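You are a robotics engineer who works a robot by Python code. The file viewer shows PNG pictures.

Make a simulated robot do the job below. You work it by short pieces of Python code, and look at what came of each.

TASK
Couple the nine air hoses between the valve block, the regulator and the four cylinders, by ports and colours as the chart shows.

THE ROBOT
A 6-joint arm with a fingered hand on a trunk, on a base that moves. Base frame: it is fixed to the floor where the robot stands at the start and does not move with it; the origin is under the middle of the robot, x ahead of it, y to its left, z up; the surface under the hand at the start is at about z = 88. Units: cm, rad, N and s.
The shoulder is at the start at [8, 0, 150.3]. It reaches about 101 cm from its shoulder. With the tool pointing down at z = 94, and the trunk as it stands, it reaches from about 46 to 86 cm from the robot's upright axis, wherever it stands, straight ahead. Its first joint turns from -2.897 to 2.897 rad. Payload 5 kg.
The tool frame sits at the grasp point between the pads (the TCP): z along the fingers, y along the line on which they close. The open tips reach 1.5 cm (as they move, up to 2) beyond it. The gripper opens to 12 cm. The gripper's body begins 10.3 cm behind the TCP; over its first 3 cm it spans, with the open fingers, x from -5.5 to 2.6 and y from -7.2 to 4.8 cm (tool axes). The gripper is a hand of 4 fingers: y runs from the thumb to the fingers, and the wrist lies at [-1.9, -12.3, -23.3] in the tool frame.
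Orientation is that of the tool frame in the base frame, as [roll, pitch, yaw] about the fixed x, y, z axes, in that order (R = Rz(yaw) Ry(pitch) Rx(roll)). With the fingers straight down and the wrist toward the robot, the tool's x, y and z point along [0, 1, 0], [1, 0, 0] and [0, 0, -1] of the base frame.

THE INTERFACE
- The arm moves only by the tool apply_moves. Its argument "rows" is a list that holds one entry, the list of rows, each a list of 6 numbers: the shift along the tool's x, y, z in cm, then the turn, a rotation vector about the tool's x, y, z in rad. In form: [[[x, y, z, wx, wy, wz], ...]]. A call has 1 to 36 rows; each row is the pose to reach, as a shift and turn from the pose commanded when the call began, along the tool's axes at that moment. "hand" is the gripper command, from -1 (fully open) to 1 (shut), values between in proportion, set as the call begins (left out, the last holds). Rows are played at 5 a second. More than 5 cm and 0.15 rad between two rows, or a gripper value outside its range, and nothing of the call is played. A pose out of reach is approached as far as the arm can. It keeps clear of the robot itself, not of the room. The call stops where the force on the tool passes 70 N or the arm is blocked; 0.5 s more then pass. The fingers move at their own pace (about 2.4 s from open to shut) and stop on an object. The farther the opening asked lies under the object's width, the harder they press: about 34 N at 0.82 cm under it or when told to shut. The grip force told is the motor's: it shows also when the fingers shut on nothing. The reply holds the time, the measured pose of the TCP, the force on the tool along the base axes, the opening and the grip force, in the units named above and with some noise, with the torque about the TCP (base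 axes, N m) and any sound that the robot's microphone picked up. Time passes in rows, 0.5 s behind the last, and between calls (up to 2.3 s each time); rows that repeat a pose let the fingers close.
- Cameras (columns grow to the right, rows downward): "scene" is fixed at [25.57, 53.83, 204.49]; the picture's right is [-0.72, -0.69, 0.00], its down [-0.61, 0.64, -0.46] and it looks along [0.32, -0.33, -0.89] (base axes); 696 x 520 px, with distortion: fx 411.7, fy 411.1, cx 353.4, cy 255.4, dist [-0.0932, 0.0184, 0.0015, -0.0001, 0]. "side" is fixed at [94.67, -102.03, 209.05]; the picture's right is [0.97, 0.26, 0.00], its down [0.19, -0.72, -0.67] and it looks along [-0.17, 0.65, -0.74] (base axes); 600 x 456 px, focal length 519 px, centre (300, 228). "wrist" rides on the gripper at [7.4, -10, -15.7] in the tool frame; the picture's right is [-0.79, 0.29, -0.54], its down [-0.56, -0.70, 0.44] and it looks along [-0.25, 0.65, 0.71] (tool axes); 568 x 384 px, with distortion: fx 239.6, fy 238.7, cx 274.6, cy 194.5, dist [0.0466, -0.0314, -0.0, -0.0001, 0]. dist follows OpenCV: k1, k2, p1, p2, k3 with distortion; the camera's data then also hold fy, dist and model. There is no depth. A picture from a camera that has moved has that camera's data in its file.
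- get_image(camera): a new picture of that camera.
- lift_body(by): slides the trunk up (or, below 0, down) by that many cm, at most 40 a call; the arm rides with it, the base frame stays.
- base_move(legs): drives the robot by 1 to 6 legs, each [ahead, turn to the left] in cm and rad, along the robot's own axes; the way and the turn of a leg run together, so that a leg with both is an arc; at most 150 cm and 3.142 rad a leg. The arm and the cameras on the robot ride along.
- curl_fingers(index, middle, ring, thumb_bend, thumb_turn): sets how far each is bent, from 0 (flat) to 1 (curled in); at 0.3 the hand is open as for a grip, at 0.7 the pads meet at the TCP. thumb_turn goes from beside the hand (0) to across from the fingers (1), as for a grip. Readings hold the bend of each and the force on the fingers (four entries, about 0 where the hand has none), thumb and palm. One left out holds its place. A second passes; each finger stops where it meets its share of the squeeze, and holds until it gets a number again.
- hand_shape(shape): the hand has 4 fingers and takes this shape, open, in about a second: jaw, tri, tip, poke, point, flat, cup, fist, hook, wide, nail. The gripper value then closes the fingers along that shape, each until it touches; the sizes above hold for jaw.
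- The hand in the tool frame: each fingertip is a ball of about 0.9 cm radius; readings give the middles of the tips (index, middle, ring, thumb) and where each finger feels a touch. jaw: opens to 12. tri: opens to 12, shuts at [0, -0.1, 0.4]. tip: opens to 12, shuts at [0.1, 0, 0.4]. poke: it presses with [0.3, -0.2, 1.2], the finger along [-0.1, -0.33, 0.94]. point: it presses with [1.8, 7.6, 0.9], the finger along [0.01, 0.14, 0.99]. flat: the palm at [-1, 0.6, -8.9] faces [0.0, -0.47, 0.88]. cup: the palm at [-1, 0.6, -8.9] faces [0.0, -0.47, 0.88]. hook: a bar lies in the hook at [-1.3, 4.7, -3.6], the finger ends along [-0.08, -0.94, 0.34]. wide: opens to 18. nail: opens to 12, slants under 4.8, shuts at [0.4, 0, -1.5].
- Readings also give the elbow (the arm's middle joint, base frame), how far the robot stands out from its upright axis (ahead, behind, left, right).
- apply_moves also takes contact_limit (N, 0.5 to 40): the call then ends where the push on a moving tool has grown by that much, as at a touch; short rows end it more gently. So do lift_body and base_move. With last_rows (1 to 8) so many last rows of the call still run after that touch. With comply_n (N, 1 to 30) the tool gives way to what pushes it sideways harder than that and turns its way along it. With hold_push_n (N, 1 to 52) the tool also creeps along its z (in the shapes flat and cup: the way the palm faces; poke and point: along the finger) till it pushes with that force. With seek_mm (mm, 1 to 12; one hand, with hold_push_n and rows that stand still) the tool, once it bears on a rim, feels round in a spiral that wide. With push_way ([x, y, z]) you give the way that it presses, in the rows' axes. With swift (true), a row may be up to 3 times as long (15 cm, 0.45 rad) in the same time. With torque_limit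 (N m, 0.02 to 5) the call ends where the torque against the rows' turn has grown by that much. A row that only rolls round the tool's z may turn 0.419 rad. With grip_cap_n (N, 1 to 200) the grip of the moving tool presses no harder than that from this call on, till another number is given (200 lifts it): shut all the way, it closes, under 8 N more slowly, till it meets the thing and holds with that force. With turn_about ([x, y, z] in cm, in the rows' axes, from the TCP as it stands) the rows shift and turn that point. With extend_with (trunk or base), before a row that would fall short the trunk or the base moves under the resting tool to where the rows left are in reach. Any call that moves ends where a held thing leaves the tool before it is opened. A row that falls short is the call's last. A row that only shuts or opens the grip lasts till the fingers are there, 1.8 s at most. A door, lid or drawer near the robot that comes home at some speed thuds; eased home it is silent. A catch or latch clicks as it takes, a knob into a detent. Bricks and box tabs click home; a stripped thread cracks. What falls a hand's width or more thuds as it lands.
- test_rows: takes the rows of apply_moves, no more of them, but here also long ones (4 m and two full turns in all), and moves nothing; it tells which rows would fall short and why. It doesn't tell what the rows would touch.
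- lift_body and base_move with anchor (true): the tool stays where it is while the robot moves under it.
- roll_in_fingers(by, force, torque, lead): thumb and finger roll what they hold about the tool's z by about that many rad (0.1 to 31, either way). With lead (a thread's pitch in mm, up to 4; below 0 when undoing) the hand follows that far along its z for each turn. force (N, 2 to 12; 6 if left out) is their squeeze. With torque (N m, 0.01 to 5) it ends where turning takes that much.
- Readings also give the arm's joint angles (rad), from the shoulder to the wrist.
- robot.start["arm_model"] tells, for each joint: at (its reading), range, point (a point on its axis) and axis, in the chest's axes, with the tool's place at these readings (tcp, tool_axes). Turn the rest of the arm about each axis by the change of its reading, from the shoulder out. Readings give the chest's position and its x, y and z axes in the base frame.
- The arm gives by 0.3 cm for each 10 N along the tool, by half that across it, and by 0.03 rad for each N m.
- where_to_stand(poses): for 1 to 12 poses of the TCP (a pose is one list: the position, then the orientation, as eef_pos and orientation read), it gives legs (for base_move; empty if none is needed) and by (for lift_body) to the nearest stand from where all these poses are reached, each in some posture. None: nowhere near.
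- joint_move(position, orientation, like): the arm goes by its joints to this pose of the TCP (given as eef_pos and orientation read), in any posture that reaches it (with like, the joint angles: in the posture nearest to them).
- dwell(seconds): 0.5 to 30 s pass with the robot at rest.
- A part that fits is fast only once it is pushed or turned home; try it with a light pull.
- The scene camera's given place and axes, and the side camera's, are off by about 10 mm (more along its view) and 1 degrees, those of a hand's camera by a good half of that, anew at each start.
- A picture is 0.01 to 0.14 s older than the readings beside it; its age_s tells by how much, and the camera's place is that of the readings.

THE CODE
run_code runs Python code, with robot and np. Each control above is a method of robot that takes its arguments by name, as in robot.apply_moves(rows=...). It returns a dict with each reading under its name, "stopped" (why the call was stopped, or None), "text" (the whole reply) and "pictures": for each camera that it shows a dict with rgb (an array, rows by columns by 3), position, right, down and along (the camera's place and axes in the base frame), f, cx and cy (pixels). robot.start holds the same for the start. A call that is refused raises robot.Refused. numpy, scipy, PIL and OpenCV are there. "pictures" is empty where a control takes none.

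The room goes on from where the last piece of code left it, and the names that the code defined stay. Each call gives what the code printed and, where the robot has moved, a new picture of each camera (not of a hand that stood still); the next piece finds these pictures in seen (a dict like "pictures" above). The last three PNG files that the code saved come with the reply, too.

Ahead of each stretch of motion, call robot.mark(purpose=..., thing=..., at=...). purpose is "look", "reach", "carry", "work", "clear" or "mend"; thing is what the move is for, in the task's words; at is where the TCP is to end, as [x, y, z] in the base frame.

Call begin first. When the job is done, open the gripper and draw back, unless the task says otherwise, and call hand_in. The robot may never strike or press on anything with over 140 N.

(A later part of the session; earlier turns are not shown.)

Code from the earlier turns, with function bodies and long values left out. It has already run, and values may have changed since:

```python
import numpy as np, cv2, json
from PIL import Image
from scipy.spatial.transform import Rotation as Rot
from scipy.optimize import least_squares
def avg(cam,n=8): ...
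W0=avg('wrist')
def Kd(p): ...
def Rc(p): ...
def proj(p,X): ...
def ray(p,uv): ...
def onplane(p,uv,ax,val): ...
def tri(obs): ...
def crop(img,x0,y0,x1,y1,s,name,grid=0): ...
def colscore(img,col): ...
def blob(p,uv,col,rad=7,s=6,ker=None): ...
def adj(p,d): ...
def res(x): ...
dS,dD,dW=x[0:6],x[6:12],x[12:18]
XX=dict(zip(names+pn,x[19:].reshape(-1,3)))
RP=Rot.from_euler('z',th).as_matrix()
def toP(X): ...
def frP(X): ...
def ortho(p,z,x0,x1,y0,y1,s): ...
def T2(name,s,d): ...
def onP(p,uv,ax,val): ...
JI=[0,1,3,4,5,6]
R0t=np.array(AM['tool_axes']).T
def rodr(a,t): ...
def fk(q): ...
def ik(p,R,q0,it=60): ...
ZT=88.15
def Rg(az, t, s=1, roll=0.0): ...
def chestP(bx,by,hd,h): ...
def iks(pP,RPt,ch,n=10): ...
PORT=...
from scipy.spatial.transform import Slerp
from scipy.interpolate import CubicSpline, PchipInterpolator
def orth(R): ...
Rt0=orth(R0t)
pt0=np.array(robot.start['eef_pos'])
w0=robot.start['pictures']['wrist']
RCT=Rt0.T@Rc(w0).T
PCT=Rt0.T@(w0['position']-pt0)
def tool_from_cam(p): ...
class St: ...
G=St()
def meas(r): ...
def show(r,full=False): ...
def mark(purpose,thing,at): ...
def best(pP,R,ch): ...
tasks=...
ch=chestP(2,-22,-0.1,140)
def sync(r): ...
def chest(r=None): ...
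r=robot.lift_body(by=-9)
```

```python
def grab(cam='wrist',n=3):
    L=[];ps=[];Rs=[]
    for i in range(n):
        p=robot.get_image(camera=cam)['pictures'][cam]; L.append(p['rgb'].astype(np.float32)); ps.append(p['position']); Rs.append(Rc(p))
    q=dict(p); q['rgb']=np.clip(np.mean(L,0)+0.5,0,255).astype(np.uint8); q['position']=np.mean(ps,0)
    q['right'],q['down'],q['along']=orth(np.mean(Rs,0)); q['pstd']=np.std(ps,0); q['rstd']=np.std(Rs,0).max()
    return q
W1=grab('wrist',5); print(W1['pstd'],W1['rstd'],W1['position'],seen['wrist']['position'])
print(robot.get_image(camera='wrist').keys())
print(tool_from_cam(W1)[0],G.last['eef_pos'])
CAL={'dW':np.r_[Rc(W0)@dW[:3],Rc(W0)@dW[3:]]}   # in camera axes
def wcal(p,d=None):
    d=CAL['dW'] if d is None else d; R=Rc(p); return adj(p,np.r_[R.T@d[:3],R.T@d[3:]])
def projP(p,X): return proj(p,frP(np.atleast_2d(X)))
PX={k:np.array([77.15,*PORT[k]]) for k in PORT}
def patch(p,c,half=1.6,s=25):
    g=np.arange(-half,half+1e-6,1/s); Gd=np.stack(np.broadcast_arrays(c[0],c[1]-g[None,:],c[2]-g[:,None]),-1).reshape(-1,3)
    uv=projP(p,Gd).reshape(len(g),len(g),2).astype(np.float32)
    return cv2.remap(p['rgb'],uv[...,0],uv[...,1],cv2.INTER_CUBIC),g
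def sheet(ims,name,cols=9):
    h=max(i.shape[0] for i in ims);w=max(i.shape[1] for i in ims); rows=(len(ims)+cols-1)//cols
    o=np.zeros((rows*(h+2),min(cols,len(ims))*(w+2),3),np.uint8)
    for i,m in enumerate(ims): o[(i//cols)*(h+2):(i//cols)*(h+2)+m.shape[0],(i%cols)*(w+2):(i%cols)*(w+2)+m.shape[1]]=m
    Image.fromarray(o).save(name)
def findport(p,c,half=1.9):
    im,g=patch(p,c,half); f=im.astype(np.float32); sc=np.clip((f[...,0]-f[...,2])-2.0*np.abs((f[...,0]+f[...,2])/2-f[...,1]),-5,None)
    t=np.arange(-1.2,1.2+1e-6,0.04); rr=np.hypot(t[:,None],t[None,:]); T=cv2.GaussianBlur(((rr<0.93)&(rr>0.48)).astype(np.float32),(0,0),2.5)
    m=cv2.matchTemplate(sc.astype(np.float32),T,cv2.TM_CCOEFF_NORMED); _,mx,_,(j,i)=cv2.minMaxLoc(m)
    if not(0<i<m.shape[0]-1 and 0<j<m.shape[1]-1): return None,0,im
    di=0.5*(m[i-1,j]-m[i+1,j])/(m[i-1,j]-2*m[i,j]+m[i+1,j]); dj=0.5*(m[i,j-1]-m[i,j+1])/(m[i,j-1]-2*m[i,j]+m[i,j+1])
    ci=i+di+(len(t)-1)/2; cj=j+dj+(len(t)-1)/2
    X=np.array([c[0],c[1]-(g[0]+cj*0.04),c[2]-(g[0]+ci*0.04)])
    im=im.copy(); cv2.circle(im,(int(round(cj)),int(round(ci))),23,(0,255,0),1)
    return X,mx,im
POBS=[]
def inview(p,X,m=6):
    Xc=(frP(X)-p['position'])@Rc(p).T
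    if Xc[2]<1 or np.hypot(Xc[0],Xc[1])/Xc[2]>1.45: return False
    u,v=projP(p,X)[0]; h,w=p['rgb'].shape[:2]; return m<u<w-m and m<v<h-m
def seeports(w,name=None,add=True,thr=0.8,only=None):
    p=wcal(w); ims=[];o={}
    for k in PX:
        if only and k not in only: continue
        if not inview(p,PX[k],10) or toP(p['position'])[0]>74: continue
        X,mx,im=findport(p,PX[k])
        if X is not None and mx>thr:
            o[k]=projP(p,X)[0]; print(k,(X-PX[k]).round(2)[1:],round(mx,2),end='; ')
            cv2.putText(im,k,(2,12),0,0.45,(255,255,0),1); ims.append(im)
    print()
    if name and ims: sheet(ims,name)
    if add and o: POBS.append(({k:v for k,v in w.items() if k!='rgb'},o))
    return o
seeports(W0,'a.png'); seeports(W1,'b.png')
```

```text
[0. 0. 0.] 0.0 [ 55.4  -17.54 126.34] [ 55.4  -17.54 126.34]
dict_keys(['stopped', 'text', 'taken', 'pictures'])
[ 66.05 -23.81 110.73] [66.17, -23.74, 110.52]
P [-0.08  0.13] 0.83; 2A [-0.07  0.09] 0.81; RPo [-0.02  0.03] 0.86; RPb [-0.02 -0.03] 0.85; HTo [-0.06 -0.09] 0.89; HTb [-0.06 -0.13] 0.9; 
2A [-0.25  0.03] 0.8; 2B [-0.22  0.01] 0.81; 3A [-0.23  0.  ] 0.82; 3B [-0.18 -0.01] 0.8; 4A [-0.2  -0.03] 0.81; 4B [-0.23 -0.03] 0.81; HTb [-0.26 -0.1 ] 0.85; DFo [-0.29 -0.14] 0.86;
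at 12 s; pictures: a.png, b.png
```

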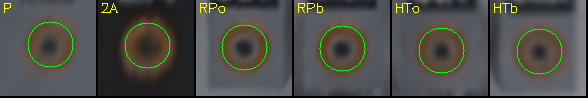

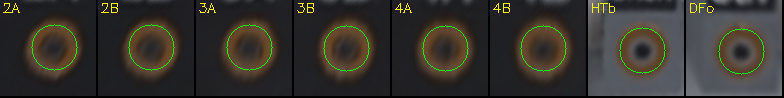

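```python
def handsph(g=2.5):
    h=g/2
    return np.array([(0,h+0.9,0.45,0.9),(0.3,h+2.1,-1.5,1.0),(0.8,3.6+h*0.5,-4,1.15),(1.0,3.8,-6.5,1.2),(1.3,3.4,-9,1.5),
    (-1.3,4.0,-4.6,1.1),(-1.3,1.5,-3.9,1.0),(-1.2,-0.4,-5.5,0.9),(-3.5,3.7,-5.3,1.1),(-3.4,1.1,-4.8,1.0),(-3.3,-0.9,-6.5,0.9),
    (-4.3,2.3,-10,1.7),(-4.2,-1.5,-13,1.8),(-1.5,0.5,-12,3.3),(-2,-4.5,-15,4.0),
    (0,-h-0.9,0.3,0.9),(0.2,-h-2.2,-2.3,1.1),(0.5,-3.6-h*0.5,-6,1.5),(0.5,-4.6,-10,2.3),
    (-1.94,-8.1,-17.7,4.5),(-1.94,-12.3,-23.3,6.5),(7.6,-10.5,-16.3,1.8),(4.5,-9.5,-17,1.0)])
HN=['itip','iDIP','iPIP','iP','iMCP','mPIP','mDIP','mtip','rPIP','rDIP','rtip','edge1','edge2','palm','heel','ttip','tIP','tMCP','tbase','flange','wrist','cam','camarm']+['fore']*6+['upper']*4
BOX={'table':(32.4,103.4,-79.5,50,84,ZT),'panel':(82.2,83,-60.6,31,88,114.8),'chart':(82.3,87,-37.6,9,88,146),'valve':(77.15,82.3,-29.8,5.5,90.5,99.5),'reg':(77.15,82.3,20,28.5,90,101),
'wall':(104.3,110,-200,200,0,250),'postR':(100,104,-78.6,-74.5,88,220),'postL':(100,104,44,48.5,88,220),'supply':(81,104,28,34.5,88,94.5)}
for a,b in (('LPo','LPb'),('RPo','RPb'),('HTo','HTb'),('DFo','DFb')): BOX['cyl'+a[:2]]=(77.15,82.3,PORT[b][0]-1.8,PORT[a][0]+1.8,104.9,110.9)
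def clear(p,R,q=None,ch=None,g=2.5,skip_tips=True):
    H=handsph(g); C=H[:,:3]@R.T+p; rr=H[:,3]
    if q is not None:
        pts=fk(q)[2]@ch[1].T+ch[0]
        f=np.array([pts[2]+(pts[4]-pts[2])*s for s in np.linspace(0,0.85,6)]); u=np.array([pts[1]+(pts[2]-pts[1])*s for s in np.linspace(0.2,0.8,4)])
        C=np.vstack([C,f,u]); rr=np.r_[rr,7.5,7,7,7,6.5,6.5,[7]*4]
    out=(99,'','')
    for k,b in BOX.items():
        lo=np.array(b[0::2]);hi=np.array(b[1::2]); d=np.linalg.norm(np.maximum(np.maximum(lo-C,C-hi),0),axis=1)-rr
        if skip_tips: d[[0,15]]+=1.0
        i=np.argmin(d)
        if d[i]<out[0]: out=(round(float(d[i]),1),HN[i],k)
    return out
def path(wps,v=3.6,w=0.12,p0=None,R0=None,ease=True,nmin=2):
    # smooth curve through the waypoints (p,R); R may be None
    p0=G.p if p0 is None else p0; R0=G.R if R0 is None else R0
    ps=[np.array(p0,float)]+[np.array(a[0],float) for a in wps]; Rs=[R0]+[a[1] for a in wps]
    L=np.r_[0,np.cumsum([max(np.linalg.norm(ps[i+1]-ps[i]),1e-3) for i in range(len(ps)-1)])]
    if Rs[-1] is None: Rs[-1]=[x for x in Rs if x is not None][-1]
    ki=[i for i in range(len(Rs)) if Rs[i] is not None]
    sl=Slerp(L[ki],Rot.from_matrix([Rs[i] for i in ki]))
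    Rs=[sl(l).as_matrix() for l in L]
    U=np.r_[0,np.cumsum([max(np.linalg.norm(ps[i+1]-ps[i])/v,Rot.from_matrix(Rs[i+1]@Rs[i].T).magnitude()/w,1e-3) for i in range(len(ps)-1)])]
    u=np.linspace(0,U[-1],600)
    Pp=PchipInterpolator(U,np.array(ps))(u) if len(ps)>2 else np.array([np.interp(u,U,np.array(ps)[:,k]) for k in range(3)]).T
    sl=Slerp(U,Rot.from_matrix(Rs)); RR=sl(np.clip(u,0,U[-1]))
    ds=np.maximum(np.linalg.norm(np.diff(Pp,axis=0),axis=1)/v,(RR[1:]*RR[:-1].inv()).magnitude()/w)+1e-9; s=np.r_[0,np.cumsum(ds)]
    n=max(int(np.ceil(s[-1]+(2 if ease else 0))),nmin)
    vel=np.ones(n)
    if ease and n>=5: vel[[0,-1]]=0.35; vel[[1,-2]]=0.75
    elif ease and n>=3: vel[[0,-1]]=0.6
    ss=np.cumsum(vel)/vel.sum()*s[-1]; uu=np.clip(np.interp(ss,s,u),0,U[-1])
    return [(np.array([np.interp(x,u,Pp[:,k]) for k in range(3)]),sl(x).as_matrix()) for x in uu]
def check(poses,g=2.5,ch=None,q=None,verbose=True):
    ch=ch or chest(); q=np.array(G.last['joint angles'])[JI] if q is None else q; worst=(99,);emax=0;qs=[q]
    for i,(p,R) in enumerate(poses):
        q,e=ik(ch[1].T@(p-ch[0]),ch[1].T@R,q); emax=max(emax,e); qs.append(q)
        c=clear(p,R,q,ch,g)
        if c[0]<worst[0]: worst=c+(i,)
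    qs=np.array(qs)
    if verbose: print('rows',len(poses),'ikerr',round(emax,2),'clear',worst,'maxdq',np.abs(np.diff(qs,axis=0)).max().round(2),'qmin',qs.min(0),'qmax',qs.max(0))
    return emax,worst,qs
def torows(poses):
    return [[*map(float,G.R.T@(p-G.p)),*map(float,Rot.from_matrix(G.R.T@R).as_rotvec())] for p,R in poses]
def run(poses,full=False,**kw):
    for i in range(0,len(poses),36):
        part=poses[i:i+36]
        r=robot.apply_moves(rows=[torows(part)],**kw)
        G.p,G.R=part[-1][0].copy(),part[-1][1].copy()
        show(r,full); G.log.append((G.p.copy(),G.R.copy(),{k:v for k,v in r.items() if k!='pictures'},{k:v for k,v in r['pictures'].get('wrist',{}).items() if k!='rgb'}))
        if r['stopped'] or 'hold_push_n' in kw or 'comply_n' in kw:
            sync(r)
            if r['stopped']: break
    return r
def hg(gap): return float(1-gap/6.0)
pl=toP(XX['R1b']); Rgr=Rg(-90,45,-1)
ps=path([(np.array([68,-62,101]),None),(pl+[0,0,5],Rgr)]); e,wst,qs=check(ps,3)
print(robot.test_rows(rows=[torows(ps)])['text'])
if e<0.3 and wst[0]>1:
    mark('reach','red hose plug',pl)
    r=run(ps,hand=hg(3.4),full=True)
```

```text
rows 14 ikerr 0.0 clear (4.1, 'iMCP', 'cylDF', 8) maxdq 0.16 qmin [ 0.27  0.43  0.88 -0.25 -2.01 -0.73] qmax [ 0.38  0.74  2.21  0.18 -0.68 -0.14]
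every row is in reach
fingertips at the last pose, as now bent (base frame): [[98.8, -46.6, 93.6], [91.3, -45.3, 98.7], [91.0, -46.1, 100.9], [85.9, -50.3, 93.8]]
t 15.1 stop None P [ 74.78 -72.74  93.91] dp [-0.07  0.11  0.05] dR [ 0.    0.01 -0.  ] F [-0.6  0.4  1.1] gap 3.09 gf 0.0 q [0.375, 0.733, 0.0, 0.899, -0.253, -0.691, -0.721]
t: 15.1
eef_pos: [92.53, -48.17, 93.91]
orientation: [-3.133, 0.781, 1.865]
wrist_force: [-0.7, 0.2, 1.1]
moment: [0.01, 0.02, 0.0]
finger_gap: 3.09
finger_force: 0.0
shape: tip
bend: [0.58, 0.93, 0.95, 0.59, 1.0]
finger forces: [0.1, 0.0, 0.0, 0.0, 0.0, 0.0]
fingertips: [[-0.03, 2.59, 0.48], [-1.15, -0.37, -5.49], [-3.32, -0.78, -6.49], [0.01, -2.71, 0.22]]
joint angles: [0.375, 0.733, 0.0, 0.899, -0.253, -0.691, -0.721]
elbow: [43.39, -28.28, 113.52]
joints allow a turn about the tool's z of: [1.047, -0.698]
trunk travel left (down, up): [-69.2, 14.8]
robot x, y, heading: [6.65, -21.01, 0.108]
stands out: [87.5, 29.6, 33.8, 38.6]
chest position: [6.54, -21.0, 141.31]
chest axes: [[0.9945, 0.1051, -0.0003], [-0.1051, 0.9945, 0.0003], [0.0004, -0.0002, 1.0]]
at 15 s; pictures: scene, wrist, side
```

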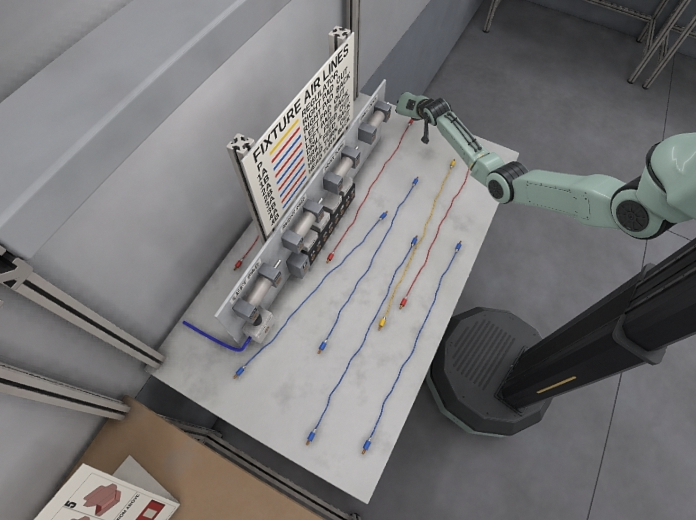

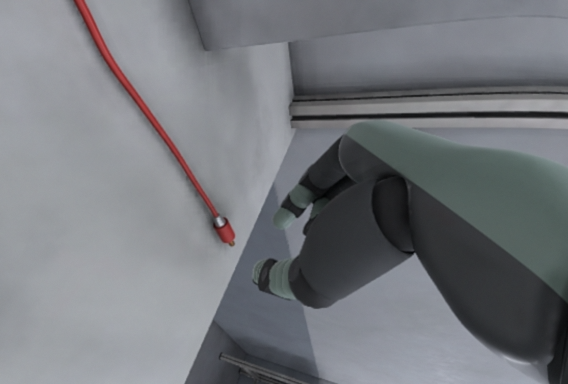

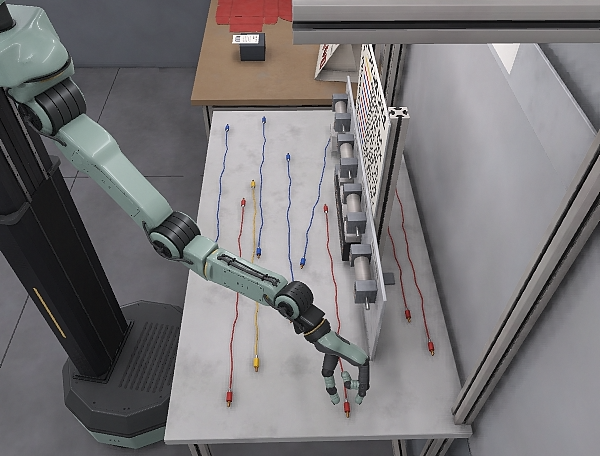

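```python
def drawpts(p,pts,box,s,name,circ=None,lines=None):
    x0,y0,x1,y1=[int(v) for v in box]; x0=max(x0,0);y0=max(y0,0)
    im=crop(p['rgb'],x0,y0,x1,y1,s,name,10)
    f=lambda X: ((projP(p,X)-[x0,y0]+0.5)*s)
    for X in pts:
        for u in f(X): cv2.drawMarker(im,(int(u[0]),int(u[1])),(0,255,0),0,9,1)
    for X,rad in (circ or []):
        d=frP(X)-p['position']; d/=np.linalg.norm(d); a=np.cross(d,[0.1,0.2,1]);a/=np.linalg.norm(a);b=np.cross(d,a)
        tt=np.linspace(0,2*np.pi,40); c=toP(frP(X)+rad*(np.outer(np.cos(tt),a)+np.outer(np.sin(tt),b)))
        cv2.polylines(im,[np.int32(f(c))],True,(0,255,255),1)
    for Lx in (lines or []): cv2.polylines(im,[np.int32(f(Lx))],False,(0,255,0),1)
    Image.fromarray(im).save(name); return im
def tips(r=None):
    r=r or G.last; p,R=meas(r); return np.array(r['fingertips'])@R.T+p
W2=grab(); w=wcal(W2); tp=tips()
print(tp[[0,3]],tool_from_cam(W2)[0]-G.last['eef_pos'])
drawpts(w,[pl,pl+[0,-2.5,0]],(190,170,340,310),7,'a.png',circ=[(tp[0],0.9),(tp[3],0.9)])
D1=adj(grab('side',2),dD); drawpts(D1,[pl],(305,350,385,430),10,'b.png',circ=[(tp[0],0.9),(tp[3],0.9)])
S1=adj(grab('scene',2),dS); drawpts(S1,[pl],(380,80,460,160),10,'c.png',circ=[(tp[0],0.9),(tp[3],0.9)])
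```

```text
[[ 77.36 -73.1   93.57]
 [ 72.07 -72.87  93.76]] [-0.   -0.11  0.08]
at 15 s; pictures: a.png, b.png, c.png
```

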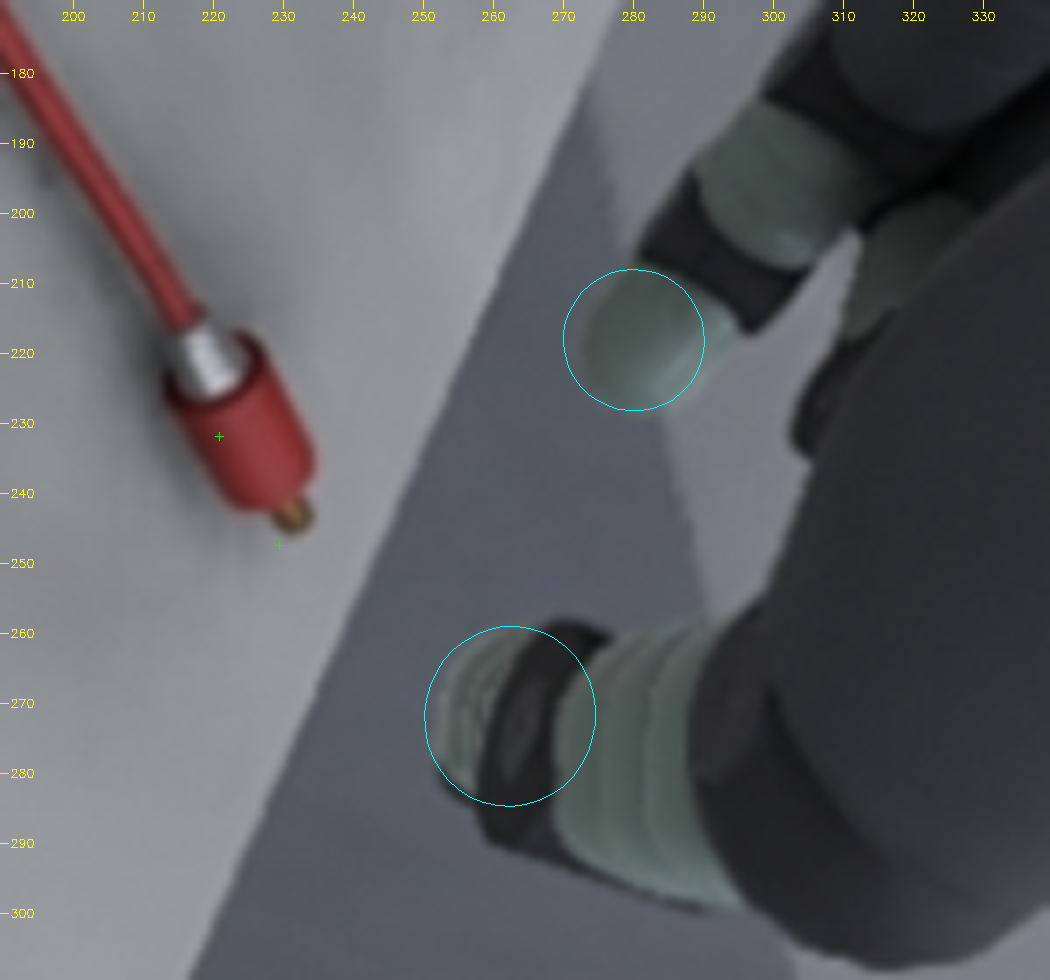

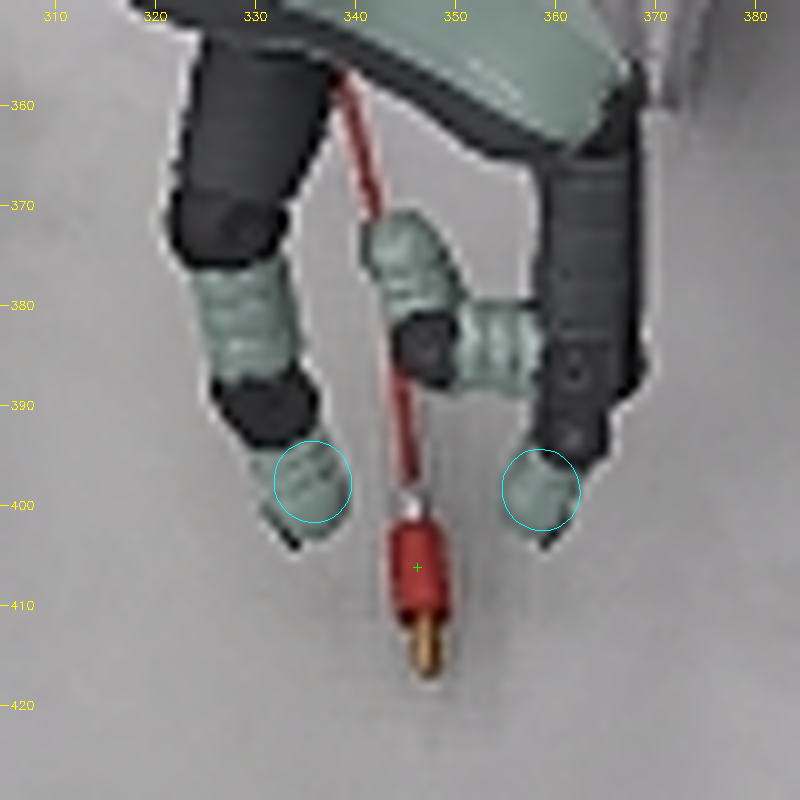

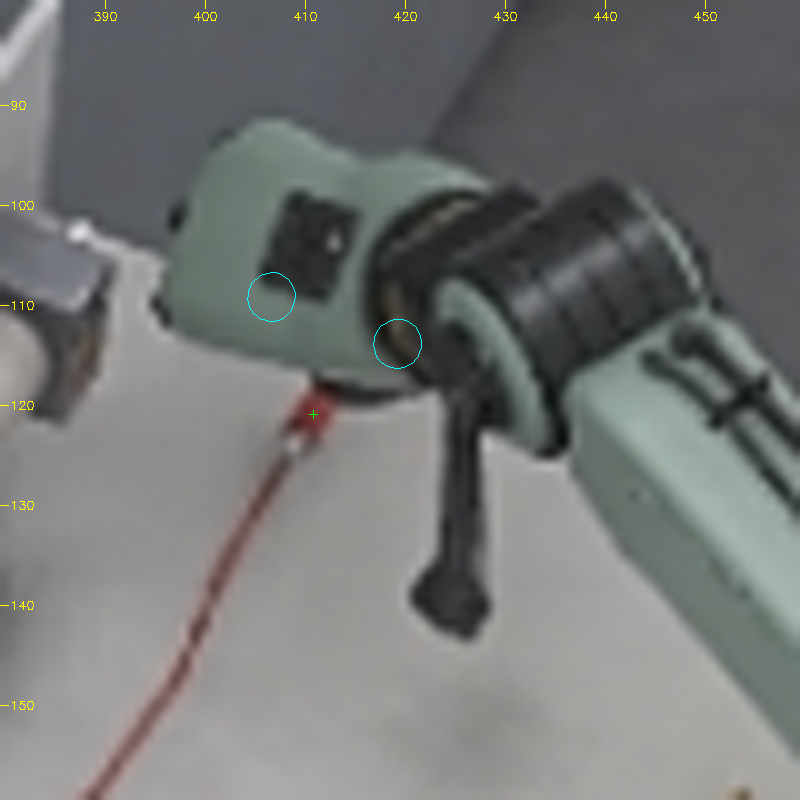

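```python
from scipy.special import erf
DIM=dict(rb=0.7,Lb=2.2,rn=0.3,Ln=1.4,rf=0.38,Lf=0.9)
def dirv(az,el): return np.array([np.cos(az)*np.cos(el),np.sin(az)*np.cos(el),np.sin(el)])
_tt=np.linspace(0,2*np.pi,28,endpoint=False)
def cylpts(c,d,a,b,r):
    e=np.cross(d,[0.01,0.02,1]);e/=np.linalg.norm(e);f=np.cross(d,e); ring=r*(np.outer(np.cos(_tt),e)+np.outer(np.sin(_tt),f))
    return np.vstack([c+a*d+ring,c+b*d+ring])
def hull(p,X):
    uv=projP(p,X); idx=cv2.convexHull(uv.astype(np.float32),returnPoints=False)[:,0]; return uv[idx]
def hmask(h,U,sig):
    e=np.roll(h,-1,0)-h; n=np.c_[e[:,1],-e[:,0]]; n/=np.linalg.norm(n,axis=1)[:,None]+1e-12
    if (n[0]@(h.mean(0)-h[0]))>0: n=-n
    d=(U@n.T-(n*h).sum(1)).max(1); return 0.5*(1-erf(d/(sig*1.414)))
def parts(c,d,D_=None):
    D_=D_ or DIM; h=D_['Lb']/2
    return [cylpts(c,d,-h,h,D_['rb']),cylpts(c,d,h,h+D_['Ln'],D_['rn']),cylpts(c,d,-h-D_['Lf'],-h,D_['rf'])]
def render(p,c,d,U,sig,D_=None):
    m=[hmask(hull(p,X),U,sig) for X in parts(c,d,D_)]
    s=(toP(p['position'])-c)@d; h=(D_ or DIM)['Lb']/2
    order=[1,0,2] if s>h else ([2,0,1] if s<-h else [0,1,2])
    rem=np.ones(len(U)); out=[None]*3
    for i in order: out[i]=m[i]*rem; rem=rem*(1-m[i])
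    return out
def overlay(p,c,d,s=8,half=45,extra=None):
    u=projP(p,c)[0]; x0,y0=max(int(u[0]-half),0),max(int(u[1]-half),0)
    im=cv2.resize(p['rgb'][y0:y0+2*half,x0:x0+2*half],None,fx=s,fy=s,interpolation=cv2.INTER_CUBIC)
    for X in parts(c,d): cv2.polylines(im,[np.int32((hull(p,X)-[x0,y0]+0.5)*s)],True,(0,255,0),1)
    for X in (extra or []):
        cv2.polylines(im,[np.int32((projP(p,X)-[x0,y0]+0.5)*s)],False,(0,255,255),1)
    return im
def chroma(p,U):
    f=p['rgb'][U[:,1].astype(int),U[:,0].astype(int)].astype(float); s=f.sum(1)+40
    return np.c_[(f[:,0]-f[:,1])/s,(f[:,1]-f[:,2])/s]
def roi(p,c,d,grow):
    h,w=p['rgb'].shape[:2]; m=np.zeros((h,w),np.uint8)
    for X in parts(c,d)[:2]: cv2.fillConvexPoly(m,np.int32(np.round(hull(p,X))),1)
    m=cv2.dilate(m,cv2.getStructuringElement(cv2.MORPH_ELLIPSE,(2*grow+1,2*grow+1))); y,x=np.nonzero(m); return np.c_[x,y].astype(float)
def imres(p,c,d,U,Y,sig,D_=None,wt=None):
    m=render(p,c,d,U,sig,D_); A=np.c_[m[0],m[1],1-m[0]-m[1]]
    if wt is not None: A=A*wt[:,None]; Y=Y*wt[:,None]
    col=np.linalg.solve(A.T@A+1e-3*np.eye(3),A.T@Y); return (A@col-Y).ravel()
# plug size from the side and wrist pictures
views=[(D1,0.7,4),(w,0.9,7)]
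c0=pl.copy(); az0=-np.pi/2
def fun(x):
    D_=dict(DIM,rb=x[7],Lb=x[8],rn=x[9],Ln=x[10]); d=dirv(x[6],0); out=[]
    for i,(p,sig,g) in enumerate(views): out.append(imres(p,x[3*i:3*i+3],d,Us[i],Ys[i],sig,D_)/0.03); out.append([(x[3*i+2]-88.86)/0.01])
    return np.concatenate(out)
x=np.r_[c0,c0+[0.3,0,0],az0,0.7,2.2,0.3,1.4]
for it in range(2):
    Us=[roi(p,x[3*i:3*i+3],dirv(x[6],0),g) for i,(p,sig,g) in enumerate(views)]; Ys=[chroma(v[0],U) for v,U in zip(views,Us)]
    x=least_squares(fun,x,diff_step=None,x_scale=0.1,loss='soft_l1').x; print(x.round(2))
DIM.update(rb=x[7],Lb=x[8],rn=x[9],Ln=x[10])
sheet([overlay(D1,x[:3],dirv(x[6],0),20,15),overlay(w,x[3:6],dirv(x[6],0),10,30)],'a.png')
```

```text
[ 74.91 -73.    88.86  75.29 -73.19  88.86  -1.55   0.64   2.03   0.23   1.17]
[ 74.91 -73.    88.86  75.29 -73.19  88.86  -1.55   0.64   2.03   0.23   1.17]
at 15 s; pictures: a.png
```

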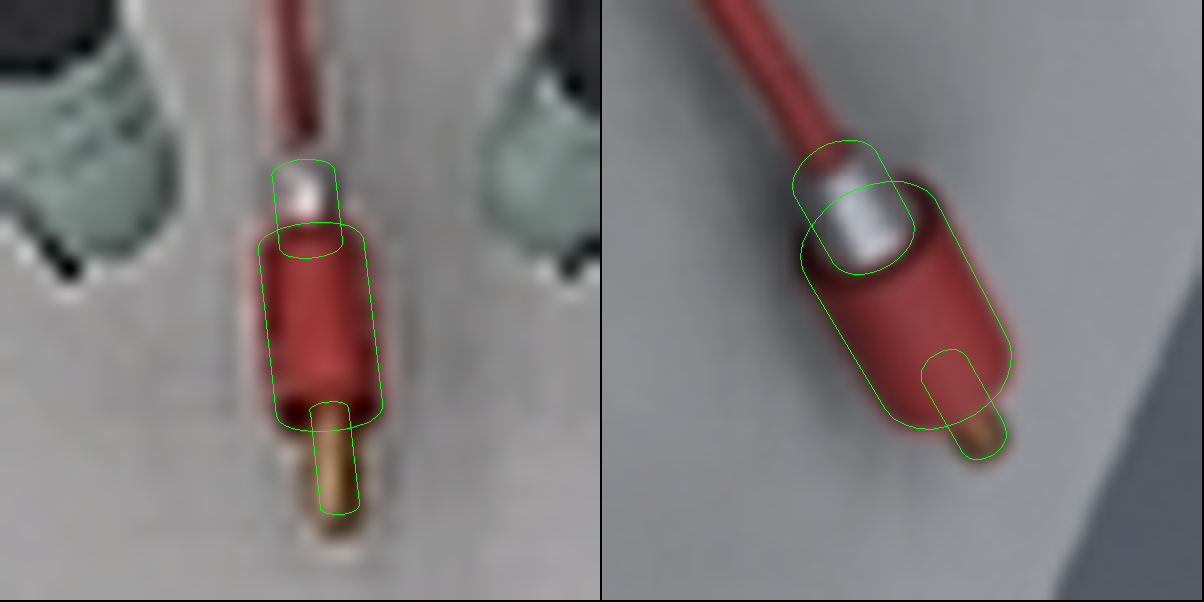

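```python
DIM.update(rb=0.65,Lb=2.02,rn=0.27,Ln=1.35,rf=0.36,Lf=0.9)
GT=np.array([0,-0.05,0.37])
c=np.array([75.05,-73.0,88.8]); d=dirv(np.radians(-89),0); Rgr=Rg(-89,45,-1)
tgt=c-0.25*d-Rgr@GT
def line(p1,R1=None,step=0.5,p0=None):
    p0=G.p if p0 is None else p0; R1=G.R if R1 is None else R1; n=max(int(np.ceil(np.linalg.norm(p1-p0)/step)),1)
    sl=Slerp([0,1],Rot.from_matrix([G.R,R1])); return [(p0+(p1-p0)*(i+1)/n,sl((i+1)/n).as_matrix()) for i in range(n)]
a=tgt+[0,0,1.2]
ps=line(a,Rgr,1.0); ps+=[(a-[0,0,0.2*i],Rgr) for i in range(1,9)]
check(ps,3)
r=run(ps,contact_limit=2.5,full=True); print(tips()[[0,3]])
w3=grab(); crop(w3['rgb'],215,180,335,310,7,'a.png',10)
crop(seen['side']['rgb'],305,360,385,440,10,'b.png',10)
```

```text
rows 12 ikerr 0.02 clear (0.3, 'itip', 'table', 11) maxdq 0.04 qmin [ 0.37  0.73  0.67 -0.31 -0.69 -0.72] qmax [ 0.38  0.77  0.9  -0.25 -0.5  -0.66]
t 18.4 stop stopped in row 11: the force on the tool changed by as much as was asked; the commanded pose now lies on the row's line, as far along as the tool got P [ 75.17 -72.39  89.49] dp [0.08 0.09 0.83] dR [-0.01 -0.   -0.  ] F [-0.5 -0.   0.7] gap 3.54 gf 0.1 q [0.372, 0.756, 0.0, 0.716, -0.304, -0.524, -0.663]
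t: 18.4
eef_pos: [92.81, -47.73, 89.49]
orientation: [3.141, 0.791, 1.878]
wrist_force: [-0.5, -0.2, 0.7]
moment: [0.0, -0.01, -0.02]
finger_gap: 3.54
finger_force: 0.1
shape: tip
bend: [0.59, 0.93, 0.95, 0.59, 1.0]
finger forces: [0.1, 0.1, 0.0, 0.0, 0.3, 0.1]
fingertips: [[0.19, 2.45, 0.43], [-1.15, -0.37, -5.49], [-3.32, -0.78, -6.49], [0.01, -2.71, 0.22]]
joint angles: [0.372, 0.756, 0.0, 0.716, -0.304, -0.524, -0.663]
elbow: [44.1, -28.09, 114.41]
joints allow a turn about the tool's z of: [0.175, -0.524]
trunk travel left (down, up): [-69.3, 14.7]
robot x, y, heading: [6.65, -21.01, 0.108]
stands out: [87.9, 29.6, 33.8, 38.2]
chest position: [6.49, -20.98, 141.31]
chest axes: [[0.9945, 0.1051, 0.0], [-0.1051, 0.9945, 0.0], [0.0, 0.0, 1.0]]
stopped in row 11: the force on the tool changed by as much as was asked; the commanded pose now lies on the row's line, as far along as the tool got
[[ 77.63 -72.53  89.05]
 [ 72.47 -72.59  89.33]]
at 18 s; pictures: scene, wrist, side, a.png, b.png
```

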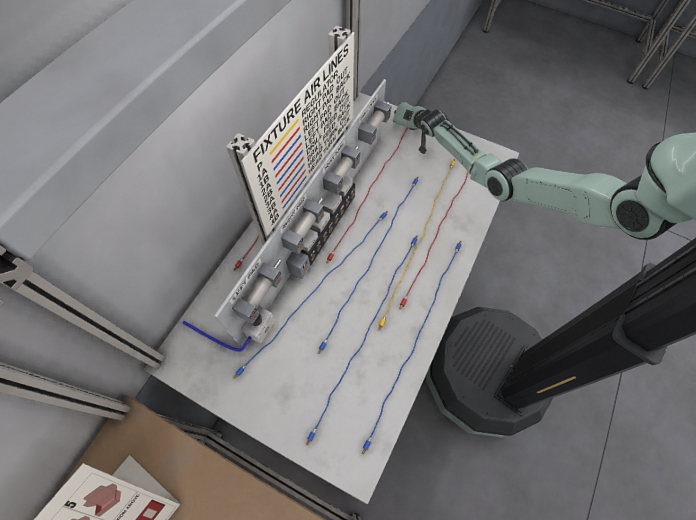

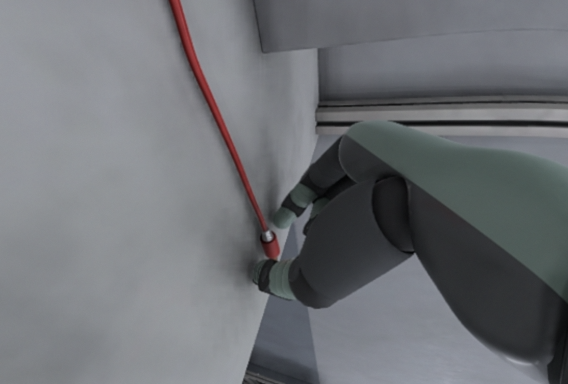

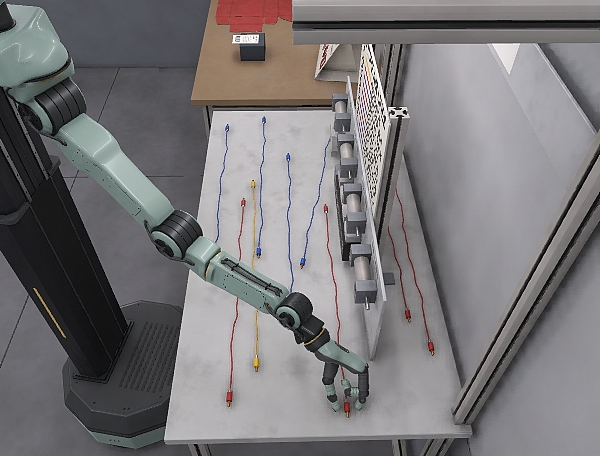

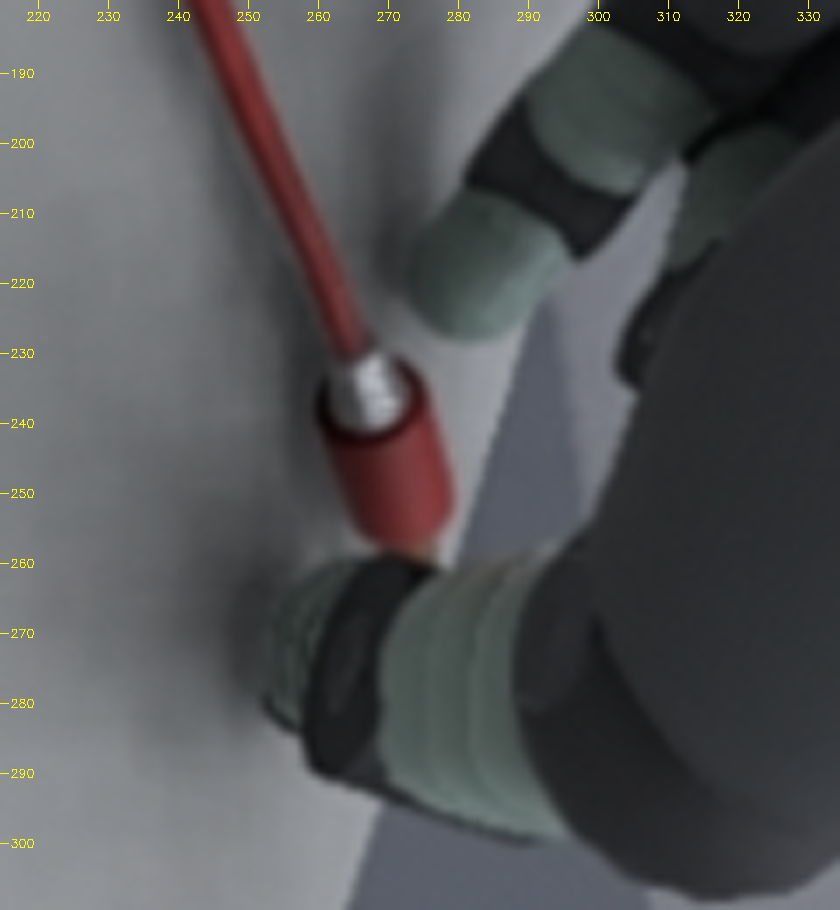

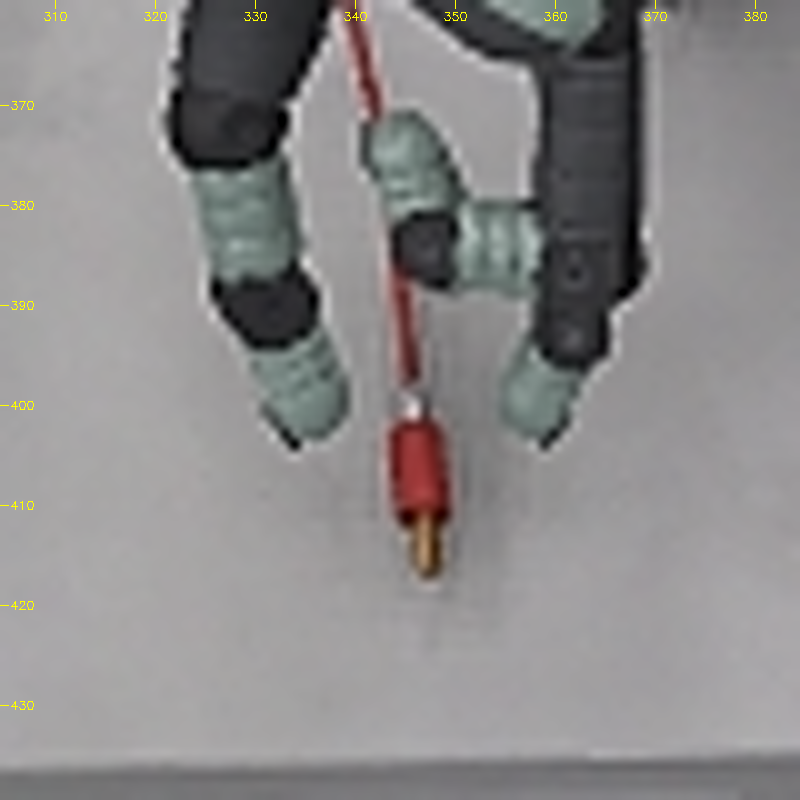

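```python
D1=adj(grab('side',2),dD); tp=tips()
drawpts(D1,[np.array([74.91,-73,88.86])],(320,380,375,430),14,'a.png',circ=[(tp[0],0.9),(tp[3],0.9)])
def fitplug(views,c,az,el=0.,prior=None,its=2,fixel=True,zfix=None,wts=None):
    x=np.r_[c,az,el]; x0=x.copy()
    sg=np.array(prior if prior is not None else [2,2,0.01 if zfix else 2,1,0.001 if fixel else 1])
    if zfix: x0[2]=zfix
    for it in range(its):
        d=dirv(x[3],x[4]); Us=[roi(p,x[:3],d,g) for p,sig,g in views]; Ys=[chroma(v[0],U) for v,U in zip(views,Us)]
        def fun(x):
            d=dirv(x[3],x[4])
            return np.concatenate([imres(v[0],x[:3],d,U,Y,v[1])/0.03 for v,U,Y in zip(views,Us,Ys)]+[(x-x0)/sg*3])
        x=least_squares(fun,x,x_scale=0.1,loss='soft_l1').x
    return x
x=fitplug([(wcal(w3),0.9,5)],c,-1.55,zfix=88.86); print(x)
print(tool_from_cam(w3)[0]-G.last['eef_pos'])
```

```text
[ 74.93 -72.82  88.86  -1.53  -0.  ]
[-0.14 -0.03 -0.13]
at 18 s; pictures: a.png
```

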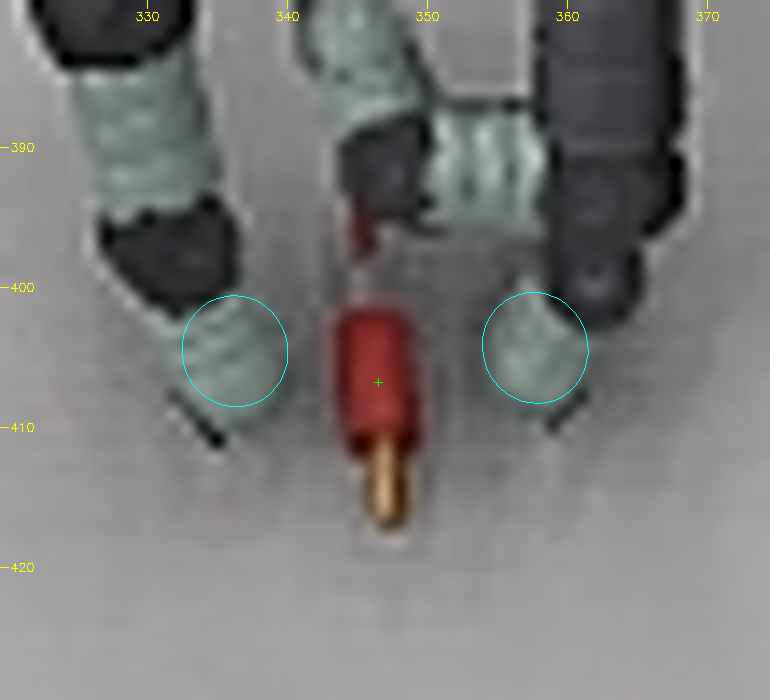

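```python
import re
def run(poses,full=False,**kw):
    for i in range(0,len(poses),36):
        part=poses[i:i+36]; p0,R0=G.p.copy(),G.R.copy()
        r=robot.apply_moves(rows=[torows(part)],**kw)
        G.p,G.R=part[-1][0].copy(),part[-1][1].copy()
        if r['stopped'] and "lies on the row's line" in r['stopped']:
            pm,Rm=meas2(r); allp=[(p0,R0)]+list(part); bst=None
            for j in range(len(allp)-1):
                a,b=allp[j][0],allp[j+1][0]; L=(b-a)@(b-a)
                s=np.clip((pm-a)@(b-a)/L,0,1) if L>1e-9 else 1.; e=np.linalg.norm(a+s*(b-a)-pm)
                if bst is None or e<bst[0]: bst=(e,a+s*(b-a),Slerp([0,1],Rot.from_matrix([allp[j][1],allp[j+1][1]]))(s).as_matrix())
            G.p,G.R=bst[1],bst[2]
        elif r['stopped'] or 'hold_push_n' in kw or 'comply_n' in kw: G.p,G.R=meas2(r)
        show(r,full); G.log.append((G.p.copy(),G.R.copy(),{k:v for k,v in r.items() if k!='pictures'},{k:v for k,v in r['pictures'].get('wrist',{}).items() if k!='rgb'}))
        if r['stopped']: break
    return r
def meas2(r):
    p,R=meas(r)
    if r.get('pictures') and 'wrist' in r['pictures']:
        p=0.5*(p+toP(tool_from_cam(r['pictures']['wrist'])[0])); R=orth(R+RP.T@Rot.from_euler('xyz',r['orientation']).as_matrix())
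    return p,R
G.p=np.array([tgt[0],tgt[1],89.45]); G.R=Rgr
r=run([(G.p,G.R)]*3,hand=1.0,full=True)
w4=grab(); a=crop(w4['rgb'],225,190,325,300,6,'a.png',10)
D1=adj(grab('side',2),dD); b=crop(D1['rgb'],320,380,375,430,12,'b.png',10); sheet([a,b],'a.png')
```

```text
t 19.5 stop None P [ 75.12 -72.39  89.49] dp [0.03 0.1  0.04] dR [-0.01 -0.   -0.  ] F [ 0.5 -0.8  3.3] gap 1.21 gf 0.0 q [0.372, 0.752, 0.0, 0.723, -0.3, -0.525, -0.667]
t: 19.5
eef_pos: [92.76, -47.74, 89.49]
orientation: [3.138, 0.791, 1.876]
wrist_force: [0.7, -0.6, 3.3]
mean force: [0.3, -0.03, 1.09]
moment: [0.01, -0.07, 0.01]
finger_gap: 1.21
finger_force: 0.0
shape: tip
bend: [0.63, 0.93, 0.95, 0.66, 1.0]
finger forces: [2.6, 0.0, 0.0, 0.0, 0.1, 0.1]
fingertips: [[0.3, 1.71, 0.65], [-1.12, -0.4, -5.59], [-3.32, -0.78, -6.49], [0.02, -1.61, 0.33]]
touch: [[0.51, 1.92, 1.58], -, -, -]
joint angles: [0.372, 0.752, 0.0, 0.723, -0.3, -0.525, -0.667]
elbow: [44.01, -28.34, 114.51]
joints allow a turn about the tool's z of: [0.175, -0.524]
trunk travel left (down, up): [-69.3, 14.7]
robot x, y, heading: [6.65, -21.01, 0.108]
stands out: [87.7, 29.6, 33.8, 38.1]
chest position: [6.47, -20.97, 141.31]
chest axes: [[0.9945, 0.1051, 0.0002], [-0.1051, 0.9945, -0.0001], [-0.0002, 0.0, 1.0]]
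at 20 s; pictures: scene, wrist, side, b.png, a.png
```

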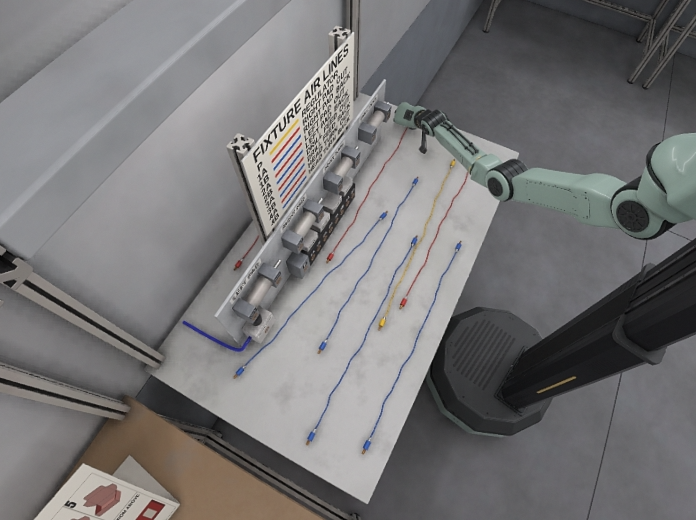

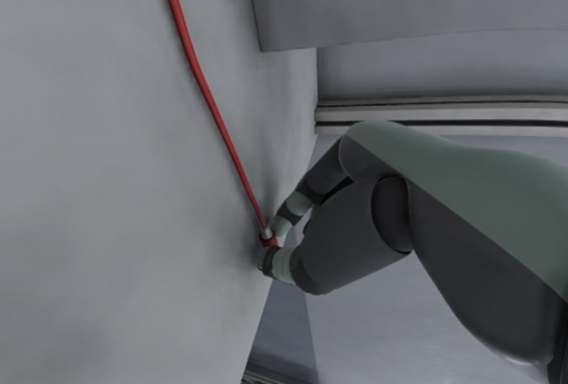

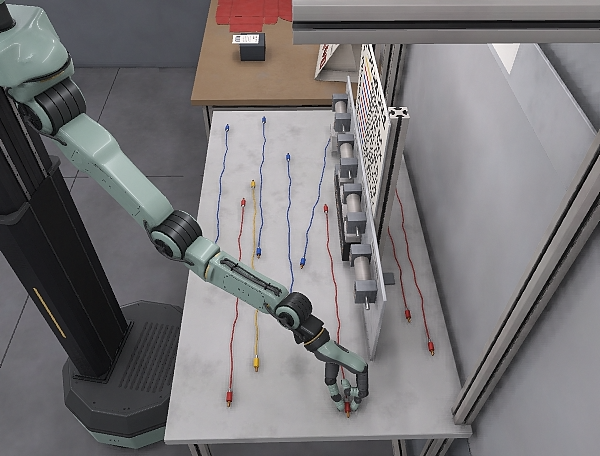

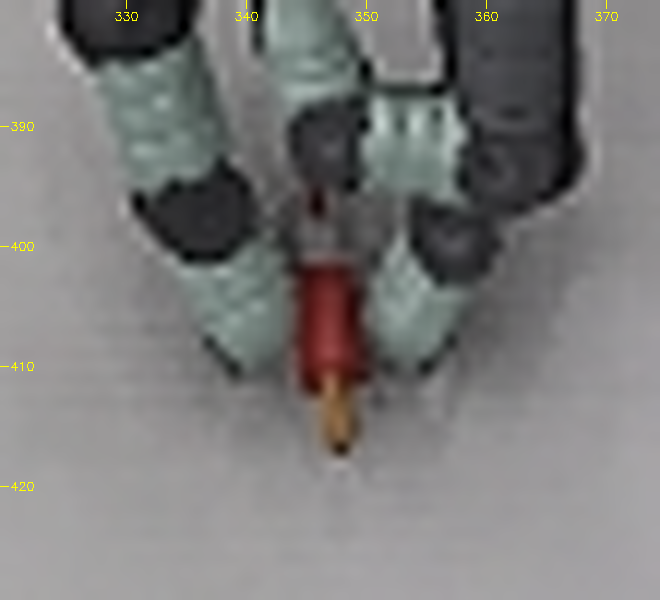

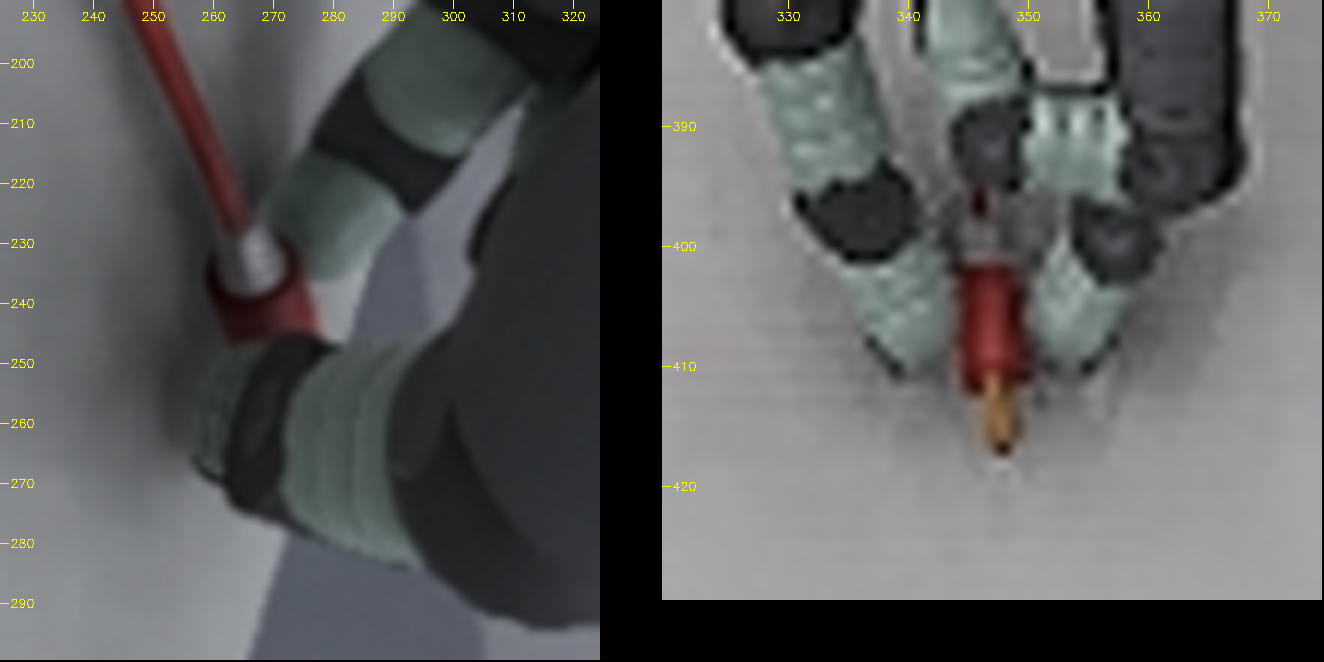

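```python
mark('carry','red hose plug',[76,-41.9,107.3])
ps=[(G.p.copy(),G.R)]*2+[(G.p+[0,0,h],G.R) for h in (0.4,1.2,2.4,4.0)]
r=run(ps,hand=1.0,full=True)
w4=grab(); a=crop(w4['rgb'],225,190,325,300,6,'a.png',10)
D1=adj(grab('side',2),dD); b=crop(D1['rgb'],320,375,375,425,12,'a.png',10); sheet([a,b],'a.png')
```

```text
t 21.3 stop None P [ 75.05 -72.28  93.46] dp [-0.04  0.2   0.01] dR [-0. -0. -0.] F [0.3 0.7 0.3] gap 0.73 gf 14.9 q [0.372, 0.728, 0.0, 0.888, -0.244, -0.663, -0.735]
t: 21.3
eef_pos: [92.66, -47.66, 93.46]
orientation: [3.141, 0.789, 1.879]
wrist_force: [0.1, 0.8, 0.3]
moment: [0.02, 0.01, 0.01]
finger_gap: 0.73
finger_force: 14.9
shape: tip
bend: [0.67, 1.0, 1.0, 0.67, 1.0]
finger forces: [13.2, 0.0, 0.1, 0.0, 13.2, 0.0]
fingertips: [[0.24, 1.16, 0.5], [-1.11, -0.25, -7.01], [-3.27, -0.57, -7.8], [0.13, -1.35, 0.27]]
touch: [[0.31, 0.68, 0.53], -, -, [0.28, -0.58, 0.57]]
joint angles: [0.372, 0.728, 0.0, 0.888, -0.244, -0.663, -0.735]
elbow: [43.35, -27.82, 113.64]
joints allow a turn about the tool's z of: [0.349, -0.698]
trunk travel left (down, up): [-69.3, 14.7]
robot x, y, heading: [6.65, -21.01, 0.108]
stands out: [86.7, 29.6, 33.8, 37.8]
chest position: [6.48, -20.97, 141.31]
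chest axes: [[0.9945, 0.1051, 0.0001], [-0.1051, 0.9945, 0.0], [-0.0001, 0.0, 1.0]]
at 22 s; pictures: scene, wrist, side, a.png
```

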